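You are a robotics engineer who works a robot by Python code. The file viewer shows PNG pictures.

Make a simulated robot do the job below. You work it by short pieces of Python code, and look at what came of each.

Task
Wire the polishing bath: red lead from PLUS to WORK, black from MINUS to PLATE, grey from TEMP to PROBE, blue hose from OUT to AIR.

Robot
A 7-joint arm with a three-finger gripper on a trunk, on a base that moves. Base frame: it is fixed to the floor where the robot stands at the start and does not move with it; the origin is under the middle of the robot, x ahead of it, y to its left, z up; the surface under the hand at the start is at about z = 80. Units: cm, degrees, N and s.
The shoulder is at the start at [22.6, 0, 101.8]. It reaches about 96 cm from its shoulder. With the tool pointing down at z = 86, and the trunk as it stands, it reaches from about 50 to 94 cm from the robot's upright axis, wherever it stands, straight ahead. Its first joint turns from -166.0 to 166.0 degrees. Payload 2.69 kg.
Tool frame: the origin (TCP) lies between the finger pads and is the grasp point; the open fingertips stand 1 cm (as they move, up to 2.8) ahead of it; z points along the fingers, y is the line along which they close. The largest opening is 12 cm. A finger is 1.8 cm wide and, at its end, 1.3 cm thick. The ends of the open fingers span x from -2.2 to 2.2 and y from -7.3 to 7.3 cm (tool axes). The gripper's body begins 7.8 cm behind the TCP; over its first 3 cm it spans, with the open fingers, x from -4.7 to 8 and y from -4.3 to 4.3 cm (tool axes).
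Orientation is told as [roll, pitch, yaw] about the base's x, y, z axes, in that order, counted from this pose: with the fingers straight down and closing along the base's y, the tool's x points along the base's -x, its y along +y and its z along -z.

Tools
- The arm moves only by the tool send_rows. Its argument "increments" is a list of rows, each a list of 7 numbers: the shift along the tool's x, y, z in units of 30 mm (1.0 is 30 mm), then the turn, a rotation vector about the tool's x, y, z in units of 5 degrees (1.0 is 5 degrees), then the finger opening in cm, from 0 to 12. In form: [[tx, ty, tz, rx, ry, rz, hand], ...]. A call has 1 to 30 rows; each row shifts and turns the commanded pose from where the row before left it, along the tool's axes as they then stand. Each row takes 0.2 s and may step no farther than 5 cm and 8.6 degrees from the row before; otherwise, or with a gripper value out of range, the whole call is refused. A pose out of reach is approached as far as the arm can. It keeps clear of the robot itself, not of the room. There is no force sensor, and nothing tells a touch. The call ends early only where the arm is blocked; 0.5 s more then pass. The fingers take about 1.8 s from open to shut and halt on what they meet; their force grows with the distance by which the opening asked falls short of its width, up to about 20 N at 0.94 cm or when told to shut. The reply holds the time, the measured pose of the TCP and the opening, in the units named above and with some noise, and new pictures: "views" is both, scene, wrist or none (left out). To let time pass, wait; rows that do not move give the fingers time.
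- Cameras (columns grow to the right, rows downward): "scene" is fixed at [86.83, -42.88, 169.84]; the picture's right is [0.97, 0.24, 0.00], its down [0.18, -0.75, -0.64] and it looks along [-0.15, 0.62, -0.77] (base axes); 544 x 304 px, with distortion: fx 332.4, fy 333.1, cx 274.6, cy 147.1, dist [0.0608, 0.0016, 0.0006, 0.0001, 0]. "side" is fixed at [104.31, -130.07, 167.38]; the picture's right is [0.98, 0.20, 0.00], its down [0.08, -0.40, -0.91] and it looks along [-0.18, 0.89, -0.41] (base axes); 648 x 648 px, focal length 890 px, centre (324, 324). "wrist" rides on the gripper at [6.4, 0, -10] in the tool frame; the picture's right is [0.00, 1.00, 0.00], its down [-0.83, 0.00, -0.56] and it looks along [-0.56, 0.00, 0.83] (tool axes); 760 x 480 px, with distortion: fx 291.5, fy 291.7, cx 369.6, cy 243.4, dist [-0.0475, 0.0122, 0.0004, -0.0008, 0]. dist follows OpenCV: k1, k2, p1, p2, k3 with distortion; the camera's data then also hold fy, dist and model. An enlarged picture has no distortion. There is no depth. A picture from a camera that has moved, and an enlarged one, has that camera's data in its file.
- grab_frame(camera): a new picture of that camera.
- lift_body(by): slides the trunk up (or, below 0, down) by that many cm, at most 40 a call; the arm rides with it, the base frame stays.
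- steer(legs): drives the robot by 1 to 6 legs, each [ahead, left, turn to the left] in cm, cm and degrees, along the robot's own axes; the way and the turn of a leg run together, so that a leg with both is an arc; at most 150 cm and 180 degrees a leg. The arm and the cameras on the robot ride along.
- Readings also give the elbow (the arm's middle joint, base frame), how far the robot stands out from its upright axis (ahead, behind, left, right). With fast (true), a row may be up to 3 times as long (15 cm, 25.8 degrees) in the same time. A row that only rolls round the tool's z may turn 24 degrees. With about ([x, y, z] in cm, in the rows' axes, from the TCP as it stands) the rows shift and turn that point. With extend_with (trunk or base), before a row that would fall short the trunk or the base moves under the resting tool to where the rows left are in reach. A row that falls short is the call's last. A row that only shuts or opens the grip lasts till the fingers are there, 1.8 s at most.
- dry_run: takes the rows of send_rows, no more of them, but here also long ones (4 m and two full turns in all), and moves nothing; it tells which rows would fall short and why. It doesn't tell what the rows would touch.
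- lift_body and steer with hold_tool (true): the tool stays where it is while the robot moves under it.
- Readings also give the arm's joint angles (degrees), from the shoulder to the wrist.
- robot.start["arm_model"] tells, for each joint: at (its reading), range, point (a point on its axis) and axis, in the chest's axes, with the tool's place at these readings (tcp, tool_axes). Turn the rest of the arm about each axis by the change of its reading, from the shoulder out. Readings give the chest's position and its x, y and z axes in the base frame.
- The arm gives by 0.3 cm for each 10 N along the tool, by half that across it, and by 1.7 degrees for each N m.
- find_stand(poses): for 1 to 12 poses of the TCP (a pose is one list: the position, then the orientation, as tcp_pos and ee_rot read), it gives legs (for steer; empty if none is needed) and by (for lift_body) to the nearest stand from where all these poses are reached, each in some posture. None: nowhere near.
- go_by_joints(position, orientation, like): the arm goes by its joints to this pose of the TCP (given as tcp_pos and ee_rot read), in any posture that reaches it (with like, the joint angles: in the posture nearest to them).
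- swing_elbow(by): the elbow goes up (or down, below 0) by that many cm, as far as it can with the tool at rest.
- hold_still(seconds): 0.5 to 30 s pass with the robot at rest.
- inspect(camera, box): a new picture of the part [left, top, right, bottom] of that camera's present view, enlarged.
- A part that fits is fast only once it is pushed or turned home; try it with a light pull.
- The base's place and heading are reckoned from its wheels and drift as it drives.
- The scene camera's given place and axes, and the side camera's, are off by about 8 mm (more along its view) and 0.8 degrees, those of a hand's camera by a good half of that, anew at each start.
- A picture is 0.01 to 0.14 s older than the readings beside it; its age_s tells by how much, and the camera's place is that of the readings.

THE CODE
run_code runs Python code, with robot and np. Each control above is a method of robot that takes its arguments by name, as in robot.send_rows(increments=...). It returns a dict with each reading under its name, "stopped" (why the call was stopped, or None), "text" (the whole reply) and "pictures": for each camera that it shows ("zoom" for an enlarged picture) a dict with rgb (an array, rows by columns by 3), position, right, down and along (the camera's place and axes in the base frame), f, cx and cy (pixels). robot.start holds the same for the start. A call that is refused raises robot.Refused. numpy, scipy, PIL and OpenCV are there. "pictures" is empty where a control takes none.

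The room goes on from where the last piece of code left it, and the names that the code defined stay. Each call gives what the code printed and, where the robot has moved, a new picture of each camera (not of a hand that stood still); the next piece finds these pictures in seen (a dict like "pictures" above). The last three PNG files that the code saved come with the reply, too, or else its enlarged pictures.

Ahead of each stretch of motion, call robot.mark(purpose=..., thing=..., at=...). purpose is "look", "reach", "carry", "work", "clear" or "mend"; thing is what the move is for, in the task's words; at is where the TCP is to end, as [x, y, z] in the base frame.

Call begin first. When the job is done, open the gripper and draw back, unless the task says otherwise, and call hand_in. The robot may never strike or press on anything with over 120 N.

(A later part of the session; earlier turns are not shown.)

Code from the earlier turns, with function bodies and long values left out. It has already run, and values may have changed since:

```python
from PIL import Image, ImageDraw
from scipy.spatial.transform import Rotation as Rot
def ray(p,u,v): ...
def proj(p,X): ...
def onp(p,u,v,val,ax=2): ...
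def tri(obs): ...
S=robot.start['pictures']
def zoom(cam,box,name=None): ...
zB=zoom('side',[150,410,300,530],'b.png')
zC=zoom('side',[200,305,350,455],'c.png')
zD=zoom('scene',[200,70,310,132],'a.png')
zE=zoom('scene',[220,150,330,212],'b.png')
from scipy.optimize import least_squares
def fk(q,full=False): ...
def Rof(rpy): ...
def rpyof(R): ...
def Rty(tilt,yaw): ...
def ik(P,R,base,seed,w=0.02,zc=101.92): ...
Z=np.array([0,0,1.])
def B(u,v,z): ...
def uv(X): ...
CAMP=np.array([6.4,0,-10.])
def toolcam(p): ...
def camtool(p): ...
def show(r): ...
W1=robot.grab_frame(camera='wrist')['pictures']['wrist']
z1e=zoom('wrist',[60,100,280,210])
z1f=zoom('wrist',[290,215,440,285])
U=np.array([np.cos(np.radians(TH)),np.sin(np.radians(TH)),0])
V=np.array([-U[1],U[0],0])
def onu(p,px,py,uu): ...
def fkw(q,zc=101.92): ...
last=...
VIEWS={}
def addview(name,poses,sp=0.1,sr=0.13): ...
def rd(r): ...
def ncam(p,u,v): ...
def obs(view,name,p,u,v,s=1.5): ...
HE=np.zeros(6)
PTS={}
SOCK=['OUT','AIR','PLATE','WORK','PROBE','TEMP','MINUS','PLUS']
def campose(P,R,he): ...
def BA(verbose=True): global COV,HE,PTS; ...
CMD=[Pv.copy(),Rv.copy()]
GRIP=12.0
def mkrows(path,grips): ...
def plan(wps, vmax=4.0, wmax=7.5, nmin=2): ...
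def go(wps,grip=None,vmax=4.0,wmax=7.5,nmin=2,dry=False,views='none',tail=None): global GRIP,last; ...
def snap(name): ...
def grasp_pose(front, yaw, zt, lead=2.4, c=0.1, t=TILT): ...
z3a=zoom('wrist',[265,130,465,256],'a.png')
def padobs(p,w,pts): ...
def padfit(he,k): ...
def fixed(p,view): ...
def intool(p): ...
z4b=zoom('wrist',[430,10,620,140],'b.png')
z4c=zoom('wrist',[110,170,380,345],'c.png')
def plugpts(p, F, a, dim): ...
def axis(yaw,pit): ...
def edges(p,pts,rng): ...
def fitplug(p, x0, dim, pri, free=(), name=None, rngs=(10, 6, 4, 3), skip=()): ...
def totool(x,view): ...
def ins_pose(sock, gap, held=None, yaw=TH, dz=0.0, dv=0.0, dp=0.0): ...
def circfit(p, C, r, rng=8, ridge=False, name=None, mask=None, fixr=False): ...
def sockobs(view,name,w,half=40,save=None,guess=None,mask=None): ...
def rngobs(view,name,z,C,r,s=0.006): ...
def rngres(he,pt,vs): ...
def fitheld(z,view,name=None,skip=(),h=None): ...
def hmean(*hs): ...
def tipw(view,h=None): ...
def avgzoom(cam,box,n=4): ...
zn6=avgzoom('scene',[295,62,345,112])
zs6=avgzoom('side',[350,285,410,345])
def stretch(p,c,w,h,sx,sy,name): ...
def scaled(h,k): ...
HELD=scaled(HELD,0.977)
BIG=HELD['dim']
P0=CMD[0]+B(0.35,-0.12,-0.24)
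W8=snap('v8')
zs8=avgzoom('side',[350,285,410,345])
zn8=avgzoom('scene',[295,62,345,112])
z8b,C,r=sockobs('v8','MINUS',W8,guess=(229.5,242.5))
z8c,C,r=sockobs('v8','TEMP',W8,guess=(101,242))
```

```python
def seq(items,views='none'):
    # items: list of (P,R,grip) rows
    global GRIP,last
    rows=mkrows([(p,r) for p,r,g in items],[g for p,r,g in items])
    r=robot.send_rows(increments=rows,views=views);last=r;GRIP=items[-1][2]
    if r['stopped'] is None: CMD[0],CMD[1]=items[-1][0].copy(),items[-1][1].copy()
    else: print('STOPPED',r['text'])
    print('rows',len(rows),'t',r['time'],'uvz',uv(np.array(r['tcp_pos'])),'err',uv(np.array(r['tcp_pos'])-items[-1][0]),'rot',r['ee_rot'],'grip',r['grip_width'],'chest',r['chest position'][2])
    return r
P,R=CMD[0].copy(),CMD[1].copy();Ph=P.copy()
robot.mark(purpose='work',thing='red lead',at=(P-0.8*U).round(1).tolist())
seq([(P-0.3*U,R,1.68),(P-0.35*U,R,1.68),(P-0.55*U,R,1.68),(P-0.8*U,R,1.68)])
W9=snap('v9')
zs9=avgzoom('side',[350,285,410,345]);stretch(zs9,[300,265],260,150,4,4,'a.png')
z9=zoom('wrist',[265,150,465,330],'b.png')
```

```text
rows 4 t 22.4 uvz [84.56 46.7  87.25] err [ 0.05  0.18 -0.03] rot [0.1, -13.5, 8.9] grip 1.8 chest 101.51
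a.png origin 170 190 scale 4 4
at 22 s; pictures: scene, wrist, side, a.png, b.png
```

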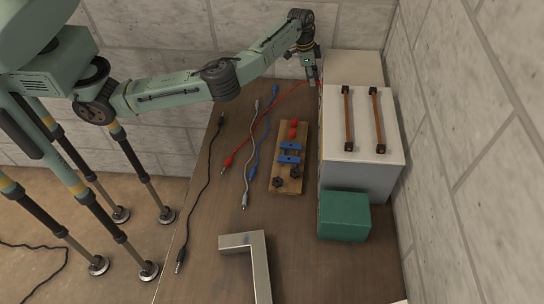

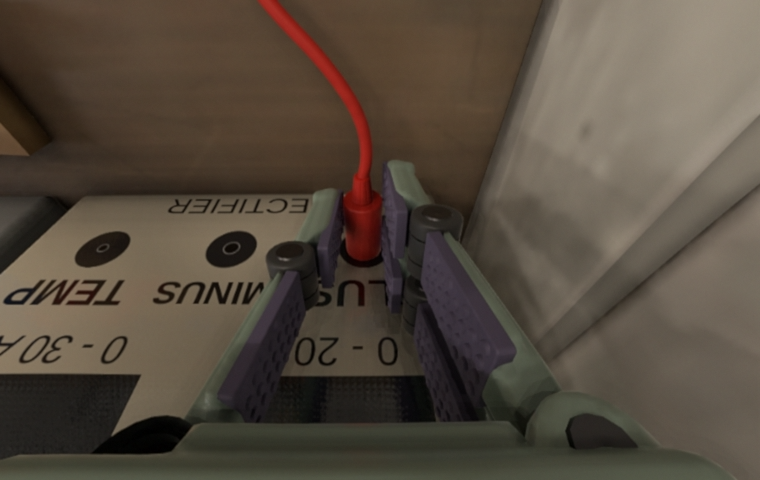

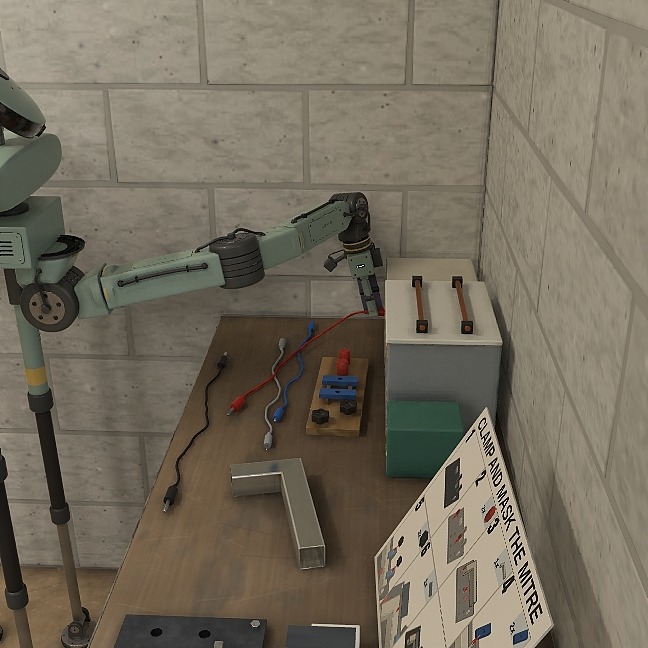

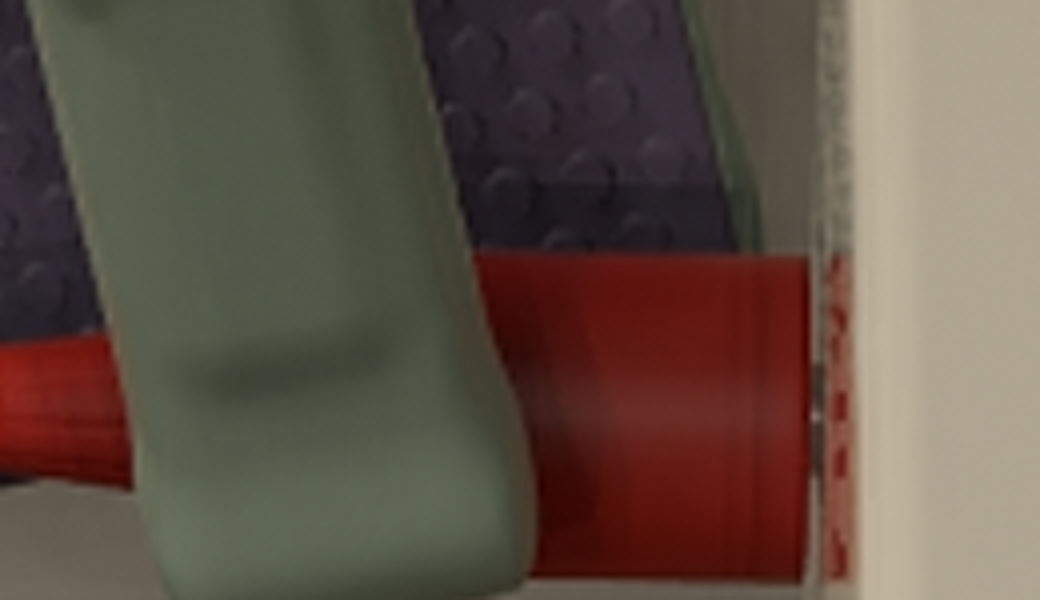

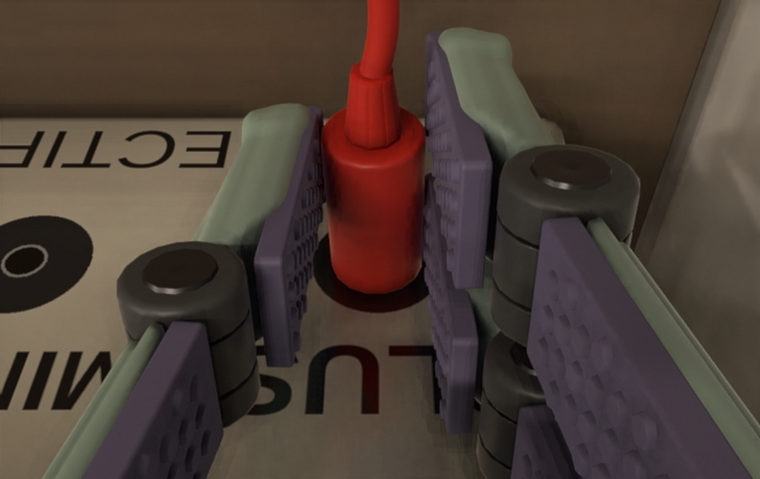

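```python
P,R=CMD[0].copy(),CMD[1].copy()
robot.mark(purpose='work',thing='red lead',at=(P+0.4*U).round(1).tolist())
seq([(P,R,0.0),(P+0.2*U,R,0.0),(P+0.42*U,R,0.0)])
W10=snap('v10')
zs9=avgzoom('side',[350,285,410,345]);stretch(zs9,[300,265],260,150,4,4,'a.png')
zn=zoom('scene',[200,80,320,215],'b.png')
zs=zoom('side',[200,330,330,460],'c.png')
```

```text
rows 3 t 23.8 uvz [84.58 46.72 87.29] err [-0.35  0.21  0.01] rot [-0.1, -13.0, 8.6] grip 1.8 chest 101.51
a.png origin 170 190 scale 4 4
at 24 s; pictures: scene, wrist, side, a.png, b.png, c.png
```

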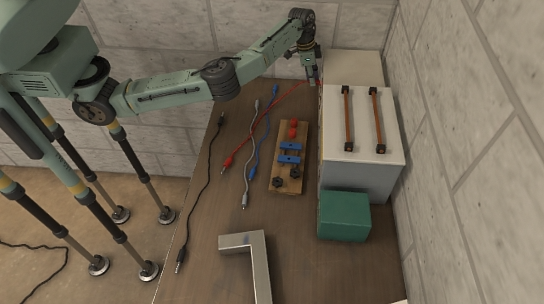

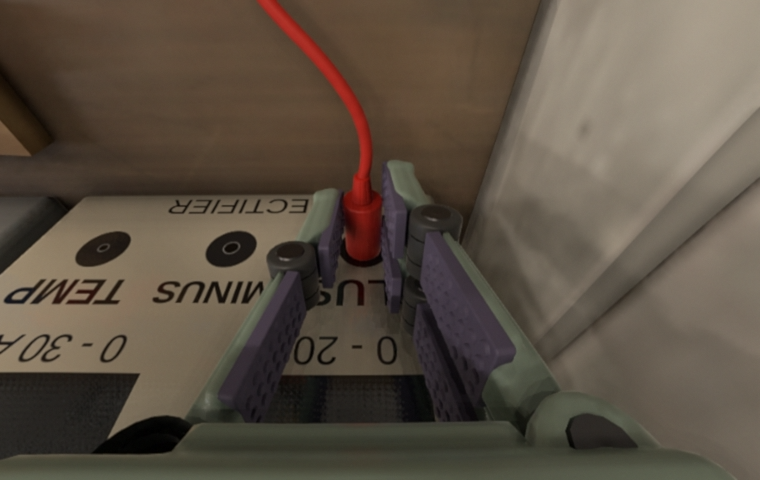

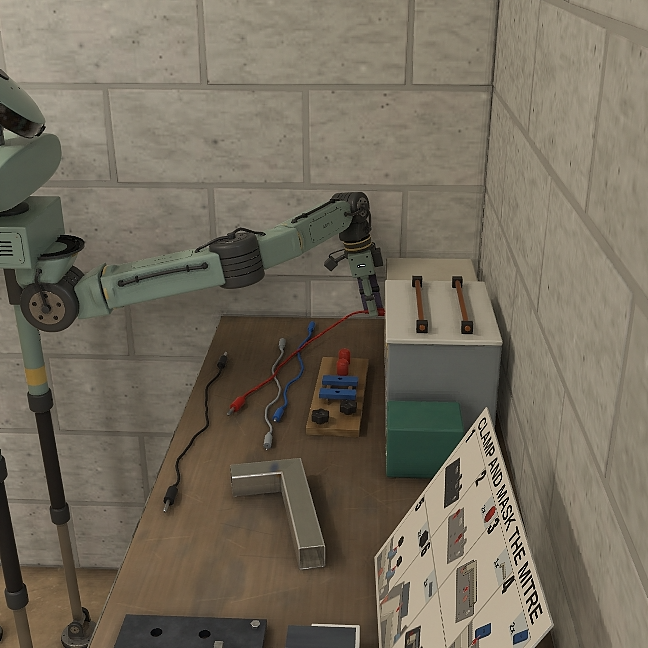

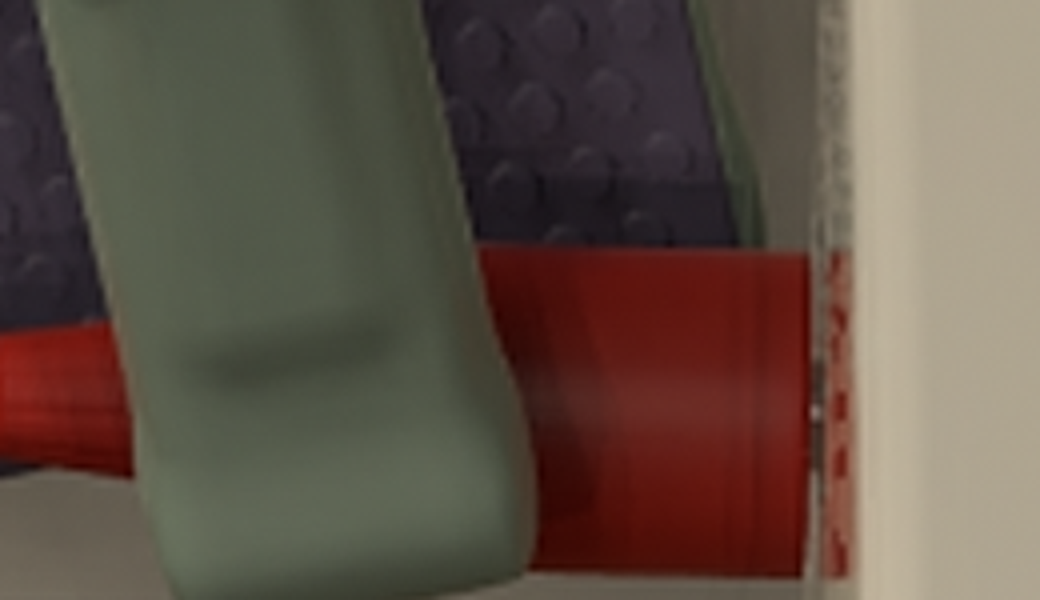

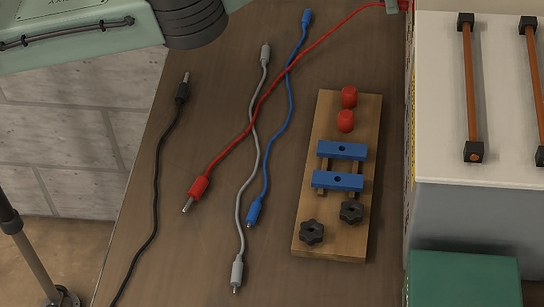

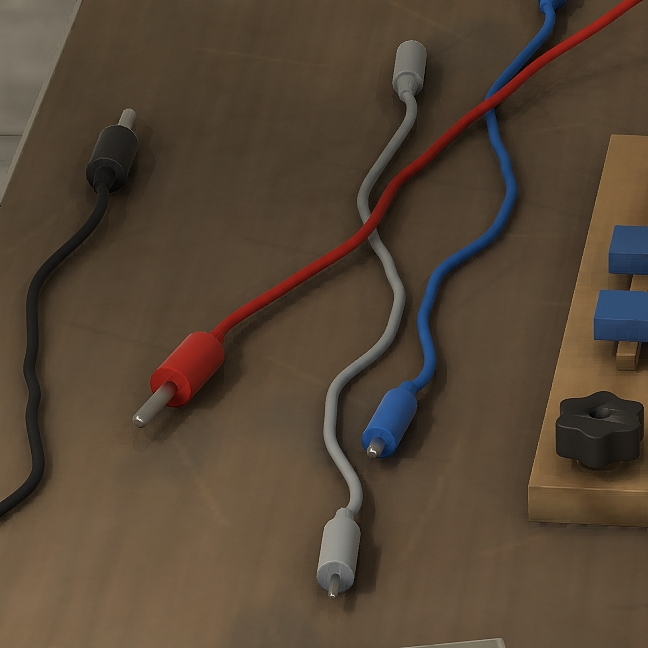

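```python
zN=zn;zS=zs
for k,v in dict(gN=(z1f,40,237),gNr=(z1f,281,231),uN=(z1f,469,252),uNr=(z1f,684,281)).items(): print(k,uv(onp(fixed(v[0],'v1'),v[1],v[2],81.2)))
def onz(p,u,v,z): return onp(p,u,v,z)
ZP=81.33
KN={'bN':onp(fixed(z1e,'v1'),51,139,ZP),'rN':onp(fixed(z1e,'v1'),447,340,ZP),'gN':onp(fixed(z1f,'v1'),41,237,ZP-.15),'uN':onp(fixed(z1f,'v1'),470,252,ZP-.15),
    'bF':onp(fixed(z4b,'v4'),241,434,ZP),'rF':onp(fixed(z3a,'v3'),375.5,401,ZP),'gFr':onp(fixed(z4c,'v4'),247,50,ZP-.15),'uFr':onp(fixed(z4c,'v4'),190,365,ZP-.15),'tip6':tipw('v6'),'PLUS':PTS['PLUS']}
for k in KN: print(k,uv(KN[k]))
corr={'side':[(zB,62,504,'bN'),(zB,261,371,'rN'),(zB,505,234,'gN'),(zB,540,110,'uN'),(zC,112,205,'bF'),(zC,227,133,'rF'),(zC,353,190,'gFr'),(zC,477,114,'uFr'),(zs6,287+442/8,154+392/3,'tip6')],
 'scene':[(zD,113,208,'bF'),(zD,195,130,'rF'),(zD,279,193,'gFr'),(zD,367,110,'uFr'),(zE,117,290,'gN'),(zE,148,146,'uN'),(zn6,212+48.6,59+247/4,'tip6'),(zn6,212+59,59+266/4,'PLUS'),(S['scene'],176.3,274,'bN'),(S['scene'],207,241,'rN')]}
FC={}
def fcam(p,cam,x=None):
    x=FC[cam] if x is None else x;q=dict(p);Rr=Rot.from_rotvec(np.radians(x[3:])).as_matrix();q['position']=np.array(p['position'])+x[:3]
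    for k in ('right','down','along'): q[k]=Rr@np.array(p[k])
    return q
for cam,L in corr.items():
    f=lambda x:np.r_[np.concatenate([(proj(fcam(p,cam,x),KN[k])-[u,v])/p['f']*np.linalg.norm(KN[k]-p['position'])/0.12 for p,u,v,k in L]),x[:3]/.8,x[3:]/.6]
    s=least_squares(f,np.zeros(6),loss='soft_l1');FC[cam]=s.x;print(cam,s.x,(s.fun[:-6]*.12).round(2))
a,e=tri([(fcam(zN,'scene'),184.5,212),(fcam(zS,'side'),139,420)]);b,e2=tri([(fcam(zN,'scene'),205.5,175),(fcam(zS,'side'),221,332)])
print(uv(a),e,uv(b),e2)
for p,cam,pa,pb in [(zN,'scene',(184.5,212),(205.5,175)),(zS,'side',(139,420),(221,332))]:
    a=onp(fcam(p,cam),*pa,ZP);b=onp(fcam(p,cam),*pb,ZP);print(uv(a),uv(b),np.linalg.norm(a-b),np.degrees(np.arctan2(*(a-b)[[1,0]])))
```

```text
gN [65.51 -6.97 81.2 ]
gNr [65.35 -1.27 81.2 ]
uN [65.96  3.2  81.2 ]
uNr [66.83  8.44 81.2 ]
bN [ 51.11 -26.44  81.33]
rN [ 57.03 -17.49  81.33]
gN [65.52 -6.96 81.18]
uN [65.98  3.23 81.18]
bF [52.44 32.22 81.33]
rF [57.2  41.16 81.33]
gFr [64.34 34.87 81.18]
uFr [70.   44.41 81.18]
tip6 [86.87 46.79 85.57]
PLUS [87.55 46.69 85.34]
side [-0.21  1.04 -0.02  0.24  0.26  0.14] [ 0.08 -0.05 -0.01 -0.03 -0.03  0.03 -0.05  0.06  0.13  0.    0.05  0.02 -0.11 -0.04 -0.28  0.03  0.09 -0.03]
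scene [-0.42  1.52 -2.53  0.11  0.38 -0.05] [ 0.15 -0.06  0.07  0.   -0.09 -0.06 -0.29  0.15  0.04  0.03 -0.04  0.12 -0.   -0.02  0.02 -0.03 -0.01 -0.14  0.02  0.04]
[56.8   4.92 81.41] [0.06, 0.06] [58.99 11.11 81.99] [0.16, 0.16]
[56.84  4.97 81.33] [58.67 11.63 81.33] 6.909652532431969 -96.41044707023521
[56.71  5.08 81.33] [58.98 12.25 81.33] 7.513641264991182 -98.55982748222235
at 24 s; pictures: none, as the robot has not moved
```

```python
def dirv(yaw): return np.array([np.cos(np.radians(yaw)),np.sin(np.radians(yaw)),0])
ZG=83.22
def gpose(front,yaw,lead=2.85,t=14.0,z=None):
    P=np.array(front,float)-lead*dirv(yaw);P[2]=ZG if z is None else z
    return P,Rty(t,yaw)
def release(w=3.8,up=5.0):
    P,R=CMD[0].copy(),CMD[1].copy()
    return P,R
yaw=-98.0;Fr=B(56.8,5.0,ZP)-2.95*dirv(yaw)
Pg,Rg=gpose(Fr,yaw);Ppre=Pg-4*Rg[:,2]
P,R=CMD[0].copy(),CMD[1].copy();P1=P-0.4*U
robot.mark(purpose='clear',thing='red lead',at=(P1-5*R[:,2]).round(1).tolist())
seq([(P1,R,4.2),(P1,R,4.2),(P1-0.6*R[:,2],R,4.2),(P1-2.5*R[:,2],R,4.6),(P1-5*R[:,2]-0.5*U,R,4.6)])
robot.mark(purpose='reach',thing='red lead',at=Pg.round(1).tolist())
wps=[(B(74,37,95),Rty(14,-15)),(B(62,18,94),Rty(14,-78)),(Ppre,Rg)]
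r=go(wps,dry=True)
if 'every row' in r['text']:
    go(wps)
    W11=snap('v11');z11=zoom('wrist',[265,120,465,260],'a.png')
```

```text
rows 5 t 25.3 uvz [82.7  46.48 92.25] err [-0.15 -0.05  0.11] rot [0.1, -13.7, 8.8] grip 4.54 chest 101.86
17 every row is in reach
rows 17 t 29.0 uvz [58.63 11.43 86.98] err [-0.15 -0.04 -0.12] rot [0.0, -13.9, -97.9] grip 4.54 q [61.1, 110.5, -86.4, 126.7, 106.7, -94.4, 171.8] chest 101.83
at 29 s; pictures: scene, wrist, side, a.png
```

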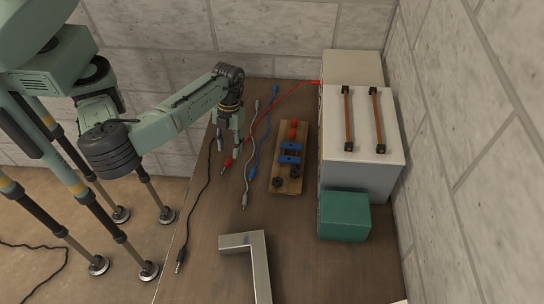

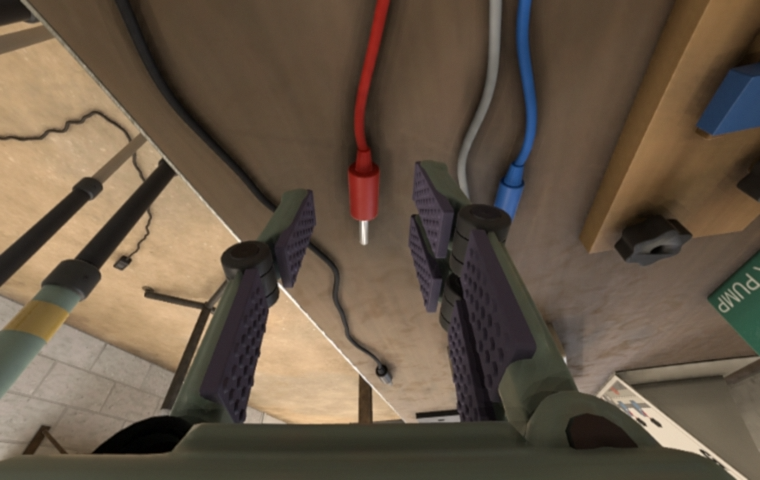

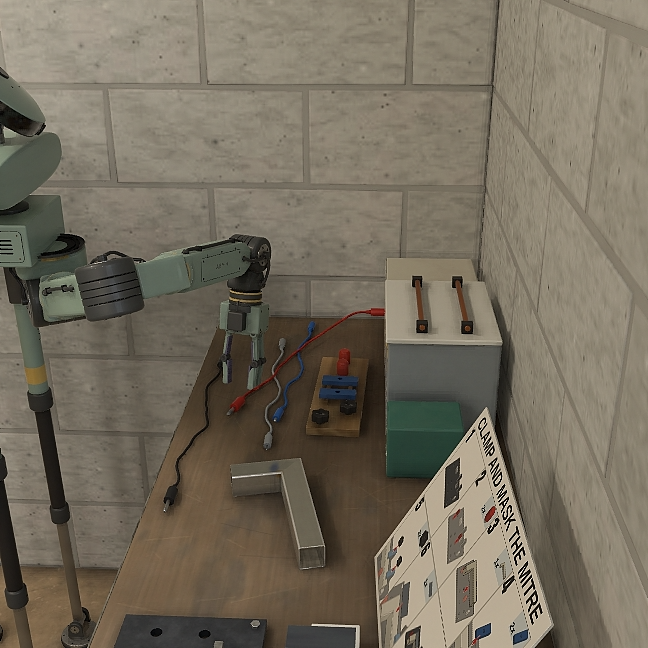

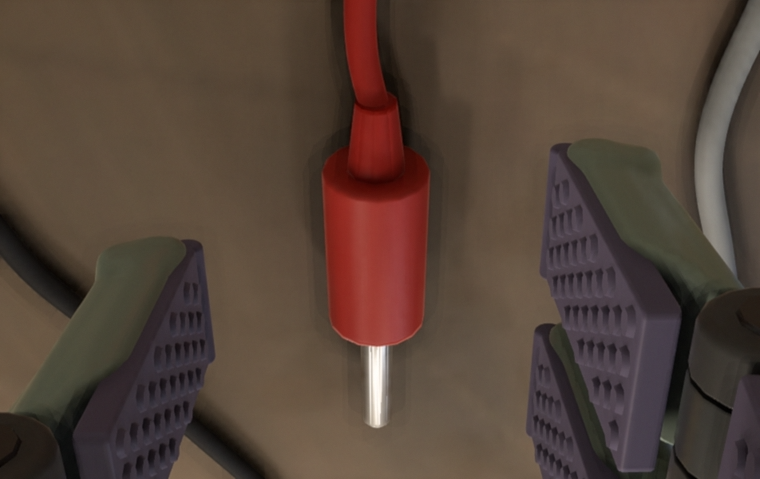

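```python
def setview(n): VIEWS[n]['Pf'],VIEWS[n]['Rf']=VIEWS[n]['P'],VIEWS[n]['R']
setview('v11')
def fittable(z,view,F0,yaw0,dim,zp,name='a.png',rngs=(25,12,6,4,3),free=(),skip=()):
    x,d,e,sd=fitplug(fixed(z,view),np.r_[F0,yaw0,0],dim,lambda x:[x[4]/2,(x[2]-zp)/(.3 if not free else .003)],name=name,rngs=rngs,free=free,skip=skip)
    print('front',uv(x[:3]),'yaw,pitch',x[3:5],'rms',round(e,2),{k:round(float(v),3) for k,v in d.items()});return x,d
x,_=fittable(z11,'v11',Fr,-98,BIG,ZP)
Pg,Rg=gpose(x[:3],x[3]+0.3);print(uv(Pg),uv(VIEWS['v11']['P']-CMD[0]))
go([(Pg,Rg)],vmax=1.5,dry=True)
```

```text
front [57.57  7.83 81.39] yaw,pitch [-98.34  -0.46] rms 1.25 {'r': 0.874, 'L': 3.096, 'rp': 0.301, 'Lp': 2.976, 'vis': 1.172}
[58.41 10.56 83.22] [-0.08  0.02 -0.1 ]
5 every row is in reach
at 29 s; pictures: scene, wrist, side, a.png
```

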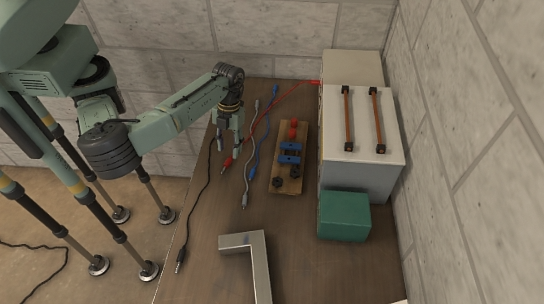

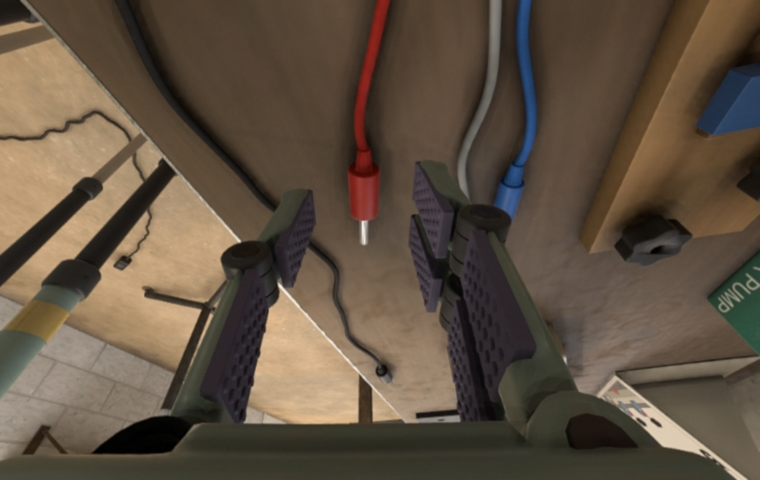

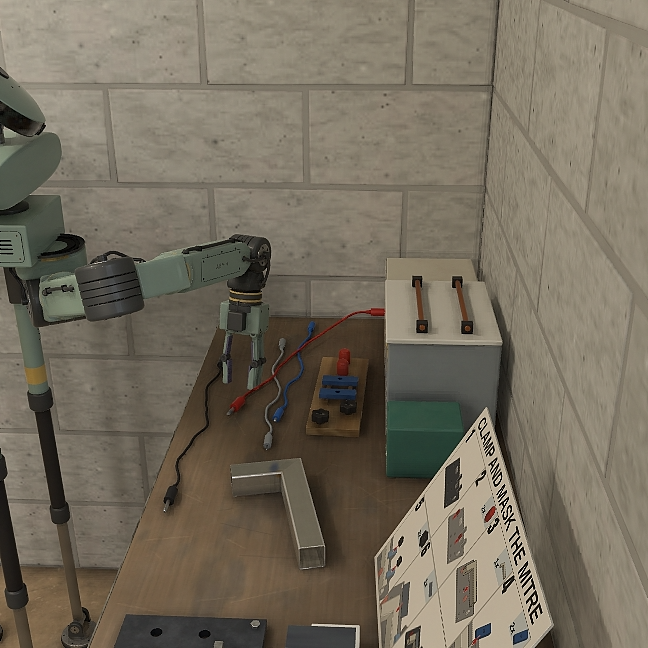

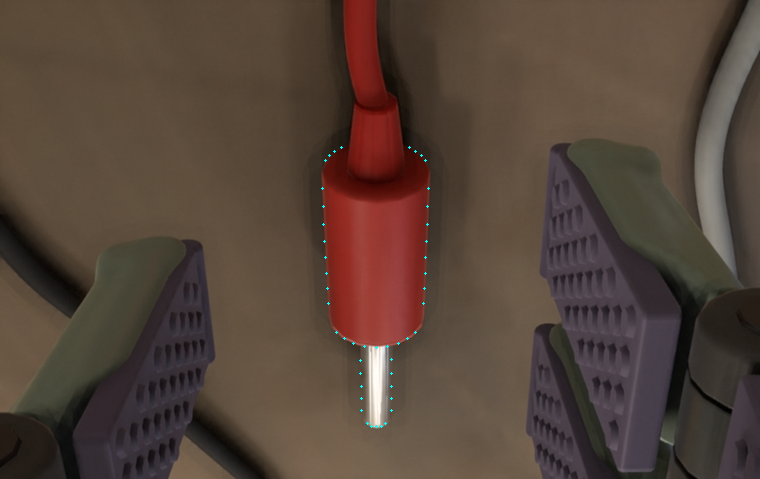

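```python
Pg=Pg+B(0.06,0,0.06)
robot.mark(purpose='reach',thing='red lead',at=Pg.round(1).tolist())
go([(Pg,Rg)],grip=3.4,vmax=1.5,tail=[0.0])
W12=snap('v12');setview('v12');z12=zoom('wrist',[265,150,465,310])
x,_=fittable(z12,'v12',x[:3],x[3],BIG,ZP,rngs=(15,8,4,3))
F,a=totool(x,'v12');HELD=dict(F=F,a=a,dim=BIG);print(F,np.degrees(np.arctan2(a[2],-a[0])),'lead',F@a)
```

```text
rows 6 t 31.1 uvz [58.38 10.75 83.32] err [-0.09  0.19  0.04] rot [0.0, -14.0, -97.9] grip 1.84 q [61.5, 109.6, -92.1, 128.7, 102.4, -90.2, 172.3] chest 101.91
front [57.46  7.93 81.34] yaw,pitch [-98.01  -0.1 ] rms 1.18 {'r': 0.874, 'L': 3.096, 'rp': 0.301, 'Lp': 2.976, 'vis': 1.172}
[-2.36 -0.02  2.65] 14.020354563846986 lead 2.928980520982165
at 31 s; pictures: scene, wrist, side, a.png
```

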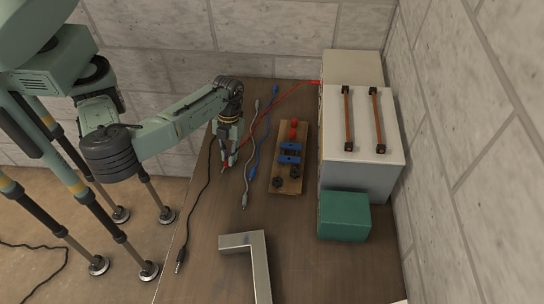

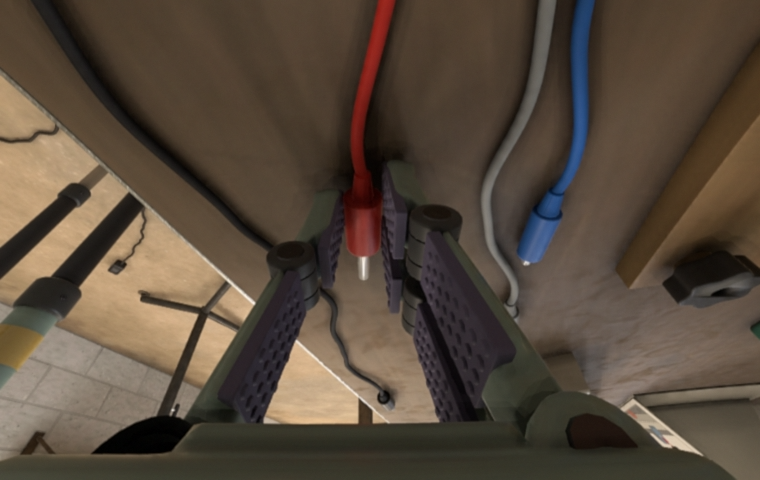

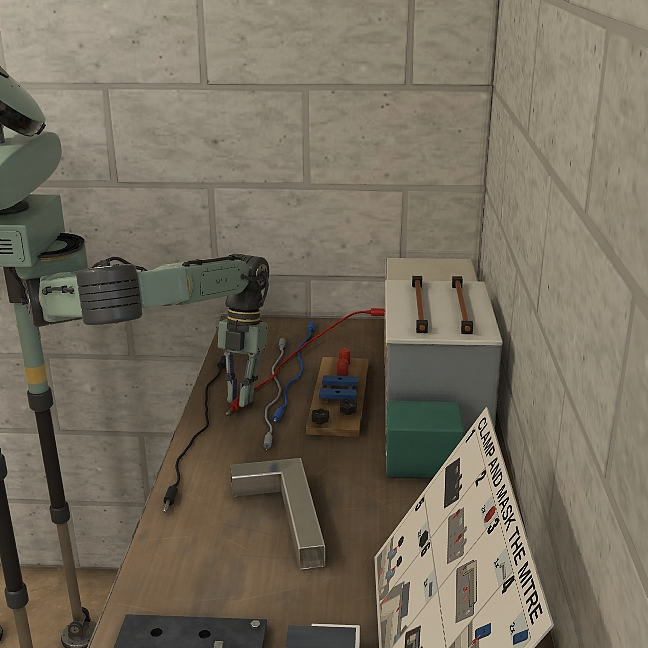

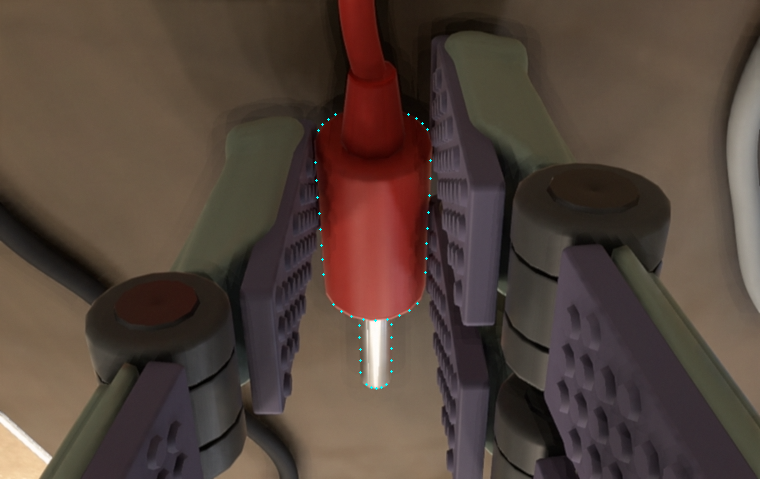

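```python
zb1=zoom('side',[295,338,395,438],'a.png');zb2=zoom('scene',[255,112,405,197],'b.png')
Image.fromarray(W1['rgb'][280:400,340:560]).resize((880,480),Image.LANCZOS).save('c.png')
```

```text
at 31 s; pictures: a.png, b.png, c.png
```

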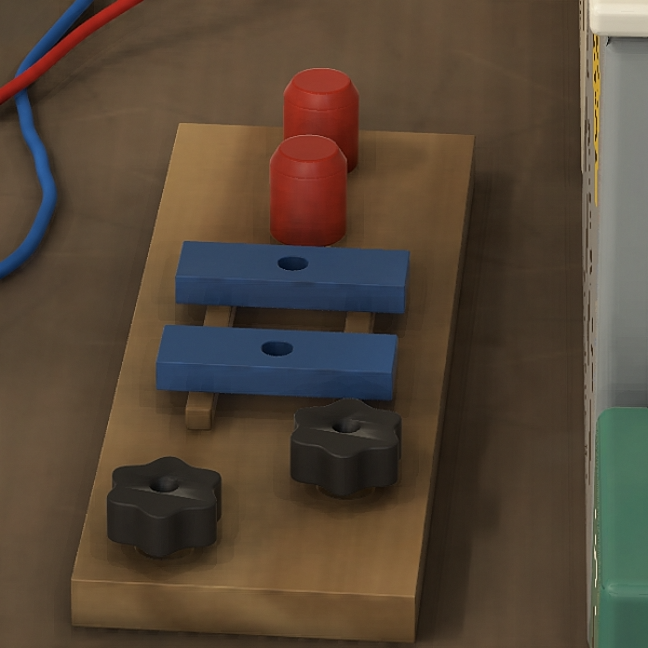

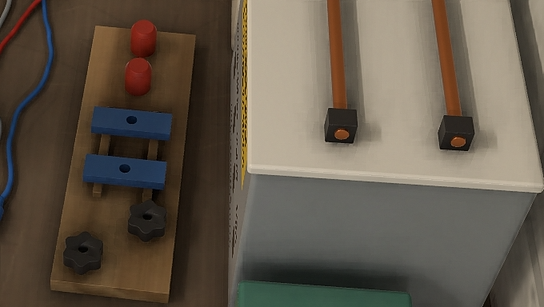

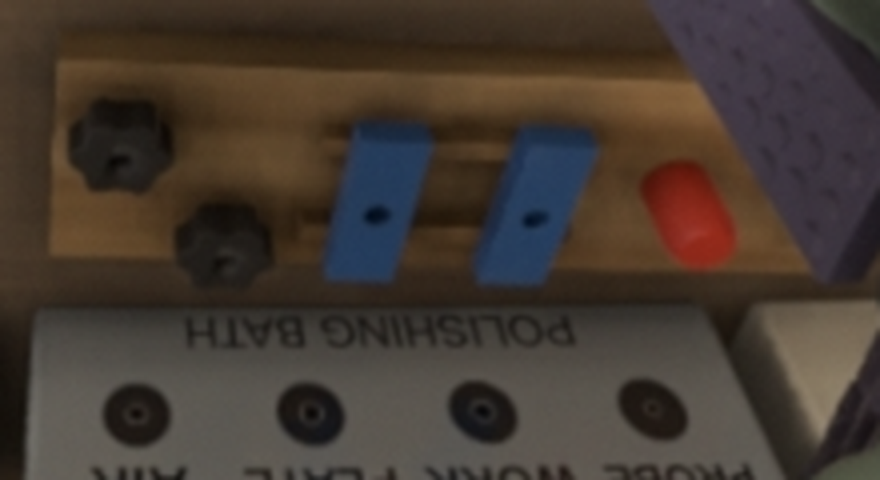

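```python
s_=fcam(zb1,'side');n_=fcam(zb2,'scene');w_=fixed(W1,'v1')
def wp(u,v): return (w_,340+(u+.5)/4-.5,280+(v+.5)/4-.5)
for k,o in dict(knob1=[(s_,163,484),(n_,83,248),wp(120,161)],knob2=[(s_,346,425),(n_,147,215),wp(223,263)],bar1=[(s_,277,348),(n_,124,168),wp(376,214)],bar2=[(s_,292,263),(n_,131,119),wp(535,218)],
   bar1FR=[(s_,393,373),(n_,163,183),wp(326,278)],bar2FR=[(s_,405,287),(n_,169,135),wp(487,284)],bar1FL=[(s_,157,363),(n_,84,175),wp(355,137)],
   cap1=[(s_,309,148),(n_,138,66),wp(708,251)],cap2=[(s_,321,81),(n_,143,27)],brdNL=[(s_,72,580),(n_,51,280),wp(58,60)],brdNR=[(s_,416,598),(n_,168,291),wp(50,254)],brdFL=[(s_,179,123),(n_,96,26)],brdFR=[(s_,475,135),(n_,196,35)]).items():
    X,e=tri(o);print(k,uv(X),e)
```

```text
knob1 [74.7   1.67 84.02] [0.05, 0.02, 0.05]
knob2 [79.89  5.32 84.07] [0.07, 0.08, 0.07]
bar1 [77.68 10.44 83.8 ] [0.08, 0.06, 0.06]
bar2 [77.99 16.03 83.81] [0.05, 0.08, 0.08]
bar1FR [81.18  9.09 83.76] [0.11, 0.1, 0.05]
bar2FR [81.53 14.83 83.68] [0.05, 0.18, 0.17]
bar1FL [74.14  9.4  83.71] [0.09, 0.11, 0.19]
cap1 [78.35 21.67 84.98] [0.08, 0.06, 0.02]
cap2 [78.6  26.67 84.99] [0.06, 0.06]
brdNL [72.18 -0.35 81.96] [0.04, 0.02, 0.04]
brdNR [82.01 -0.85 82.  ] [0.13, 0.17, 0.09]
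brdFL [73.88 29.36 82.05] [0.02, 0.02]
brdFR [83.76 28.87 82.04] [0.01, 0.01]
at 31 s; pictures: none, as the robot has not moved
```

```python
Pi,Ri=ins_pose(PTS['WORK'],1.0,dz=0.08);print(uv(Pi),rpyof(Ri))
wps=[(Pg+B(0.8,1.0,5),Rty(14,-92)),(B(67,14,93),Rty(14,-45)),(B(77.5,15.5,91),Rty(14,3)),(Pi,Ri)]
robot.mark(purpose='carry',thing='red lead',at=Pi.round(1).tolist())
r=go(wps,vmax=3.2,wmax=7,dry=True)
if 'every row' in r['text']:
    go(wps,vmax=3.2,wmax=7)
    W13=snap('v13');setview('v13');z13=zoom('wrist',[265,150,465,330],'a.png')
    zs=zoom('side',[335,310,443,418],'b.png')
```

```text
[80.53 15.58 87.32] [ -0.   -14.02   9.26]
19 every row is in reach
rows 19 t 36.0 uvz [80.43 15.61 87.37] err [-0.1   0.03  0.05] rot [-0.1, -14.2, 9.5] grip 1.84 q [47.4, 98.3, -85.1, 97.9, 87.8, -84.8, 51.0] chest 101.87
at 36 s; pictures: scene, wrist, side, a.png, b.png
```

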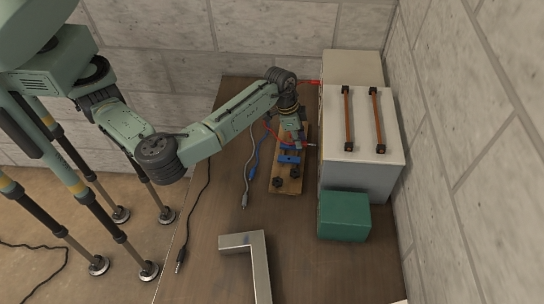

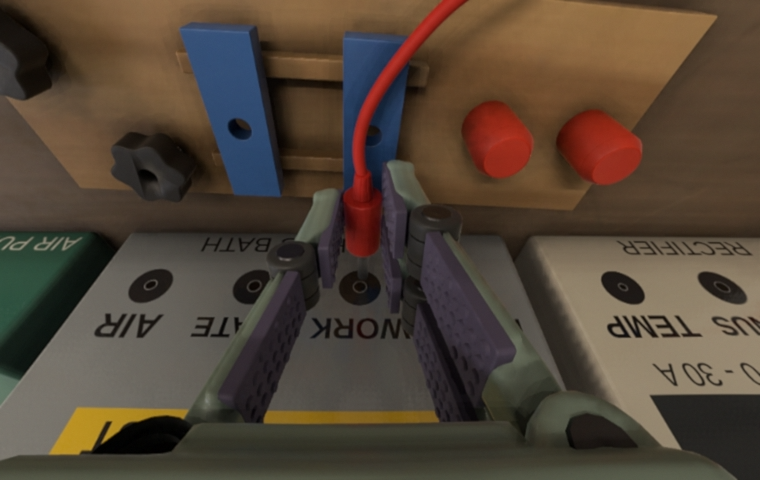

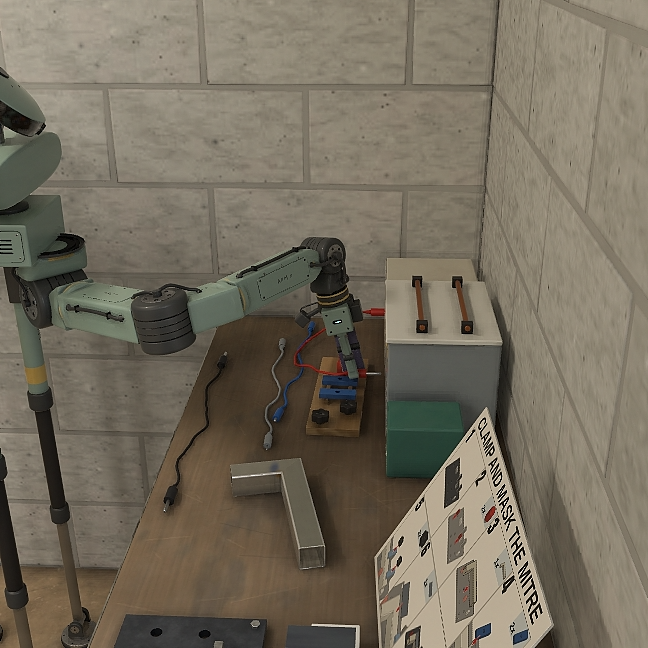

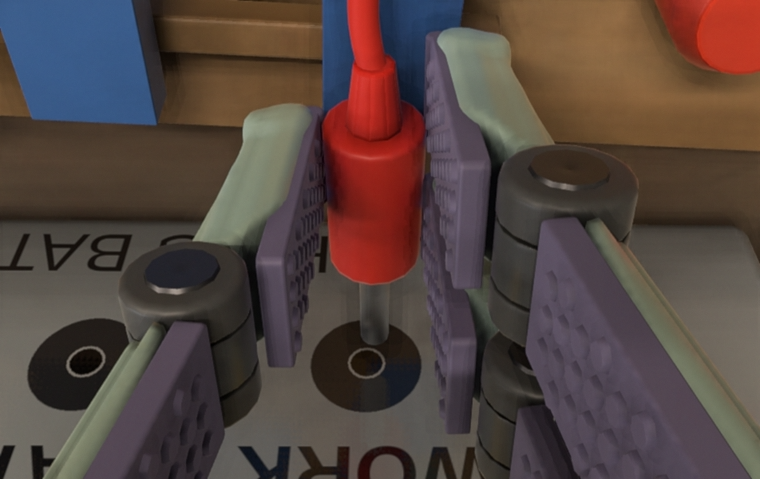

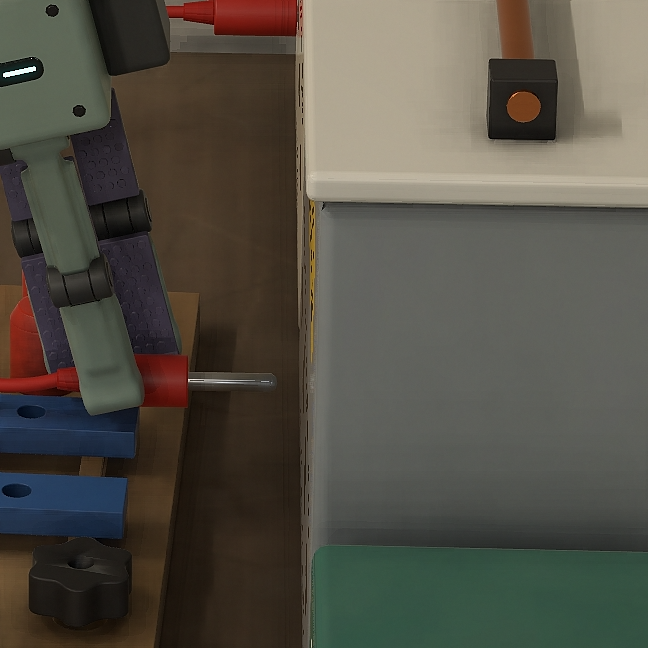

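```python
RD_=1.28
def socks(view,W,L):
    for n,g,m in L:
        z,C,r=sockobs(view,n,W,guess=g,mask=m)
        if m is None or n==L[0][0]: rngobs(view,n,z,C,r,.005)
socks('v13',W13,[('WORK',(359.7,287.5),lambda a:(a<235)|(a>315)),('AIR',(151,285.5),None),('TEMP',(623,287.5),None),('MINUS',(722,288),None),('PLATE',(254.5,286),lambda a:(a>80)&(a<290))])
BA(verbose=SOCK+['v13'])
h=fitheld(z13,'v13');HELD=hmean(HELD,h)
print('tip-sock',uv(tipw('v13')-PTS['WORK']))
def gapview(view,sock,tag=''):
    tp=tipw(view);out=[]
    for cam,half,sx,sy,nm in (('scene',25,10,5,'a.png'),('side',30,6,3,'b.png')):
        c=proj(fcam(S[cam],cam),PTS[sock]);z=avgzoom(cam,[c[0]-half,c[1]-half,c[0]+half,c[1]+half],3);p=fcam(z,cam)
        a=proj(p,PTS[sock]);w,h_=(90,110) if cam=='scene' else (150,200)
        x0,y0=int(a[0]-w*.7),int(a[1]-h_/2);im=Image.fromarray(z['rgb'][y0:y0+h_,x0:x0+w]).resize((w*sx,h_*sy),Image.BICUBIC);d=ImageDraw.Draw(im)
        tr=lambda X:(proj(p,X)-[x0,y0]+.5)*[sx,sy]
        for X,col in ((tp,'cyan'),(PTS[sock],'yellow')):
            q=tr(X);d.line([q[0],0,q[0],25],fill=col,width=2);d.line([0,q[1],25,q[1]],fill=col,width=2)
        im.save(nm);print(cam,'pred tip',tr(tp),'sock',tr(PTS[sock]),'px/cm u',tr(tp+U)-tr(tp),'z',tr(tp+Z)-tr(tp),'v',tr(tp+V)-tr(tp))
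gapview('v13','WORK')
```

```text
WORK disc [87.3  15.44 85.35] 1.294 0.24 ring [87.3  15.45 85.33] 0.402 0.29
AIR disc [87.3   2.28 85.3 ] 1.296 0.23 ring [87.3   2.25 85.27] 0.358 0.22
TEMP disc [87.3  32.39 85.42] 1.28 0.26 ring [87.3  32.43 85.41] 0.256 0.31
MINUS disc [87.3  39.21 85.46] 1.276 0.33 ring [87.3  39.3  85.42] 0.395 0.76
PLATE disc [87.3   8.86 85.33] 1.286 0.2 ring [87.3   8.86 85.3 ] 0.4 0.16
cost 28.6 n 95 HE [-0.32  0.22  0.11 -0.45  0.22  0.04] sd [0.06 0.03 0.23 0.08 0.11 0.09]
AIR    [87.37  2.34 85.22] [0.08 0.07 0.25]
MINUS  [87.56 39.72 85.26] [0.07 0.05 0.24]
OUT    [87.26 -9.32 85.21] [0.18 0.08 0.26]
PLATE  [87.39  8.93 85.22] [0.08 0.06 0.25]
PLUS   [87.6  46.68 85.26] [0.07 0.05 0.24]
PROBE  [87.45 22.13 85.22] [0.06 0.06 0.24]
TEMP   [87.52 32.74 85.25] [0.06 0.05 0.24]
WORK   [87.41 15.54 85.23] [0.08 0.06 0.25]
v13 [ 0.01  0.1  -0.01  0.04  0.01  0.05]
plug front [83.34 15.75 85.31] yaw,pitch [8.73 0.25] tip [86.32 15.74 85.32] rms 0.56 | tool F [-2.33 -0.05  2.69] tilt 13.84 tip [-5.22 -0.09  3.4 ]
tip-sock [-1.08  0.23  0.11]
scene pred tip [438.08 251.38] sock [644.42 280.68] px/cm u [191.74   5.48] z [ 17.51 -62.12] v [ -0.03 -72.23]
side pred tip [281.94 267.96] sock [633.16 303.5 ] px/cm u [323.33   2.97] z [   7.31 -143.98] v [ -3.7  -73.57]
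at 36 s; pictures: a.png, b.png
```

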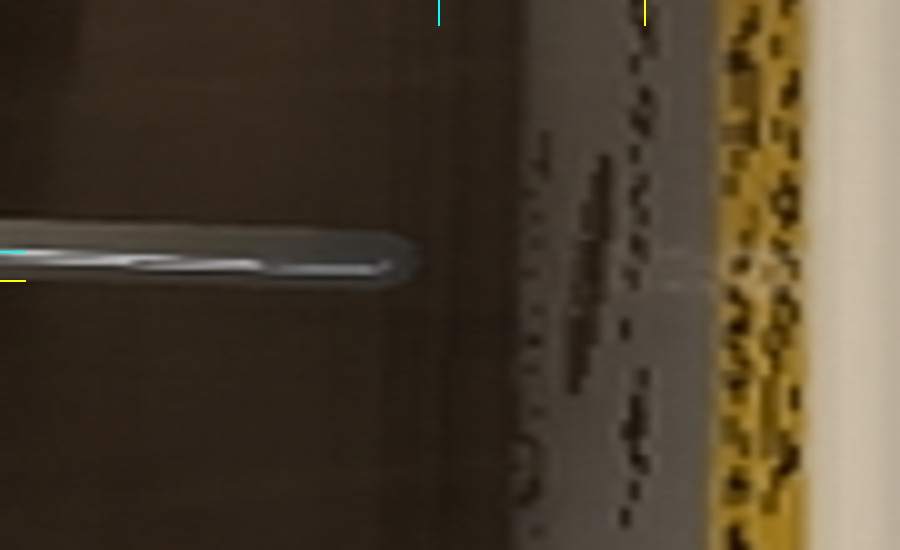

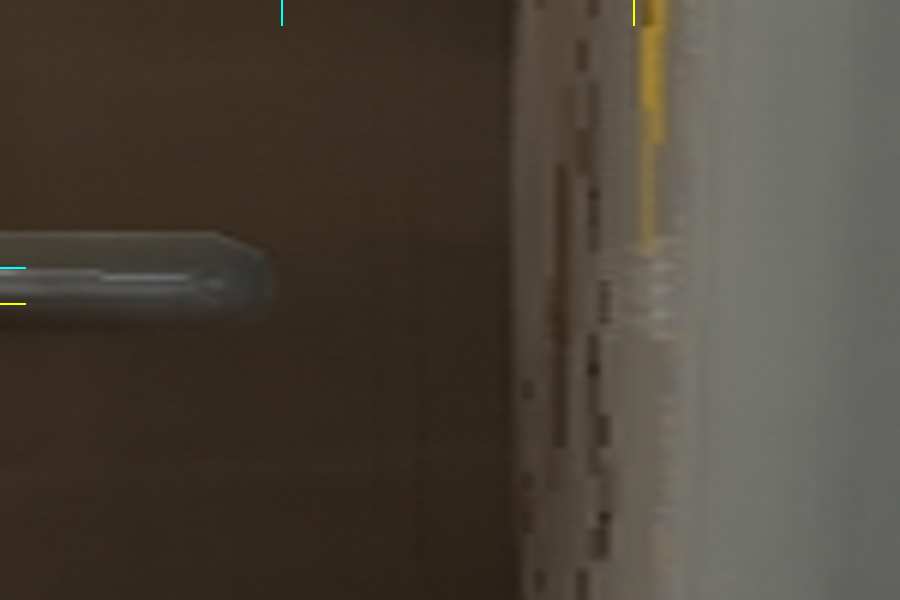

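```python
P0=CMD[0]+B(0.45,-0.21,0.02)
robot.mark(purpose='work',thing='red lead',at=(P0+3.4*U).round(1).tolist())
go([(P0,CMD[1]),(P0+0.5*U,CMD[1]),(P0+1.2*U,CMD[1])],vmax=0.5)
z=zoom('wrist',[265,150,465,330],'a.png')
```

```text
rows 6 t 37.7 uvz [82.13 15.42 87.42] err [-0.05  0.05  0.08] rot [0.0, -14.2, 9.5] grip 1.84 q [45.9, 97.9, -85.2, 94.0, 87.6, -84.8, 48.4] chest 101.87
at 38 s; pictures: scene, wrist, side, a.png
```

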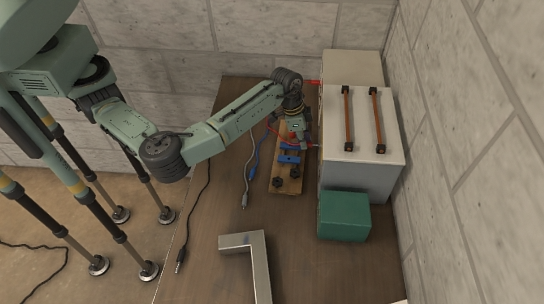

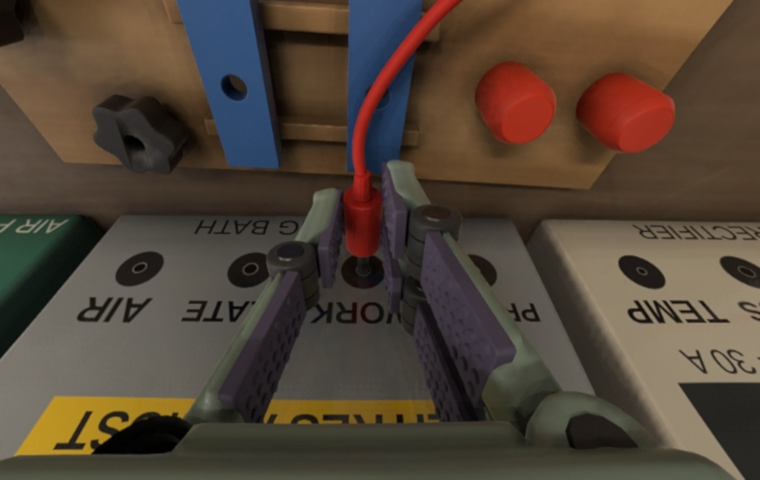

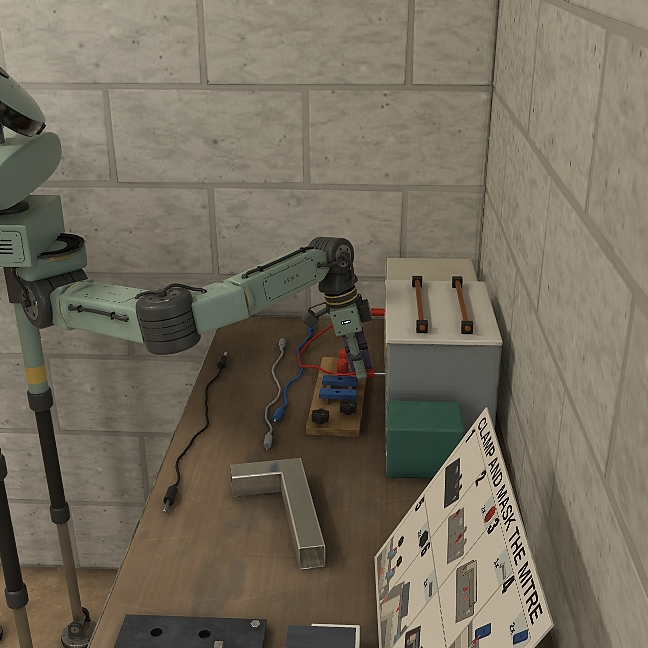

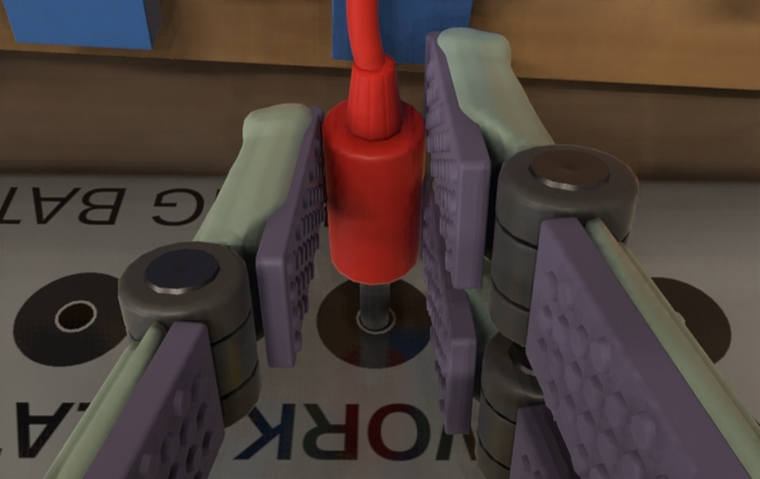

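```python
def homeview(sock,nm='a.png'):
    c=proj(fcam(S['side'],'side'),PTS[sock]);z=avgzoom('side',[c[0]-35,c[1]-30,c[0]+25,c[1]+30],3);a=proj(fcam(z,'side'),PTS[sock])
    stretch(z,[a[0]-90,a[1]],300,170,3,3,nm)
go([(CMD[0]+2.45*U,CMD[1])],vmax=0.6)
homeview('WORK');z=zoom('wrist',[265,150,465,330],'b.png')
```

```text
rows 6 t 39.1 uvz [84.2  15.45 87.51] err [-0.43  0.07  0.17] rot [-0.1, -13.6, 9.5] grip 1.84 q [43.0, 98.2, -85.9, 88.2, 88.4, -84.9, 45.5] chest 101.73
a.png origin 145 242 scale 3 3
at 39 s; pictures: scene, wrist, side, a.png, b.png
```

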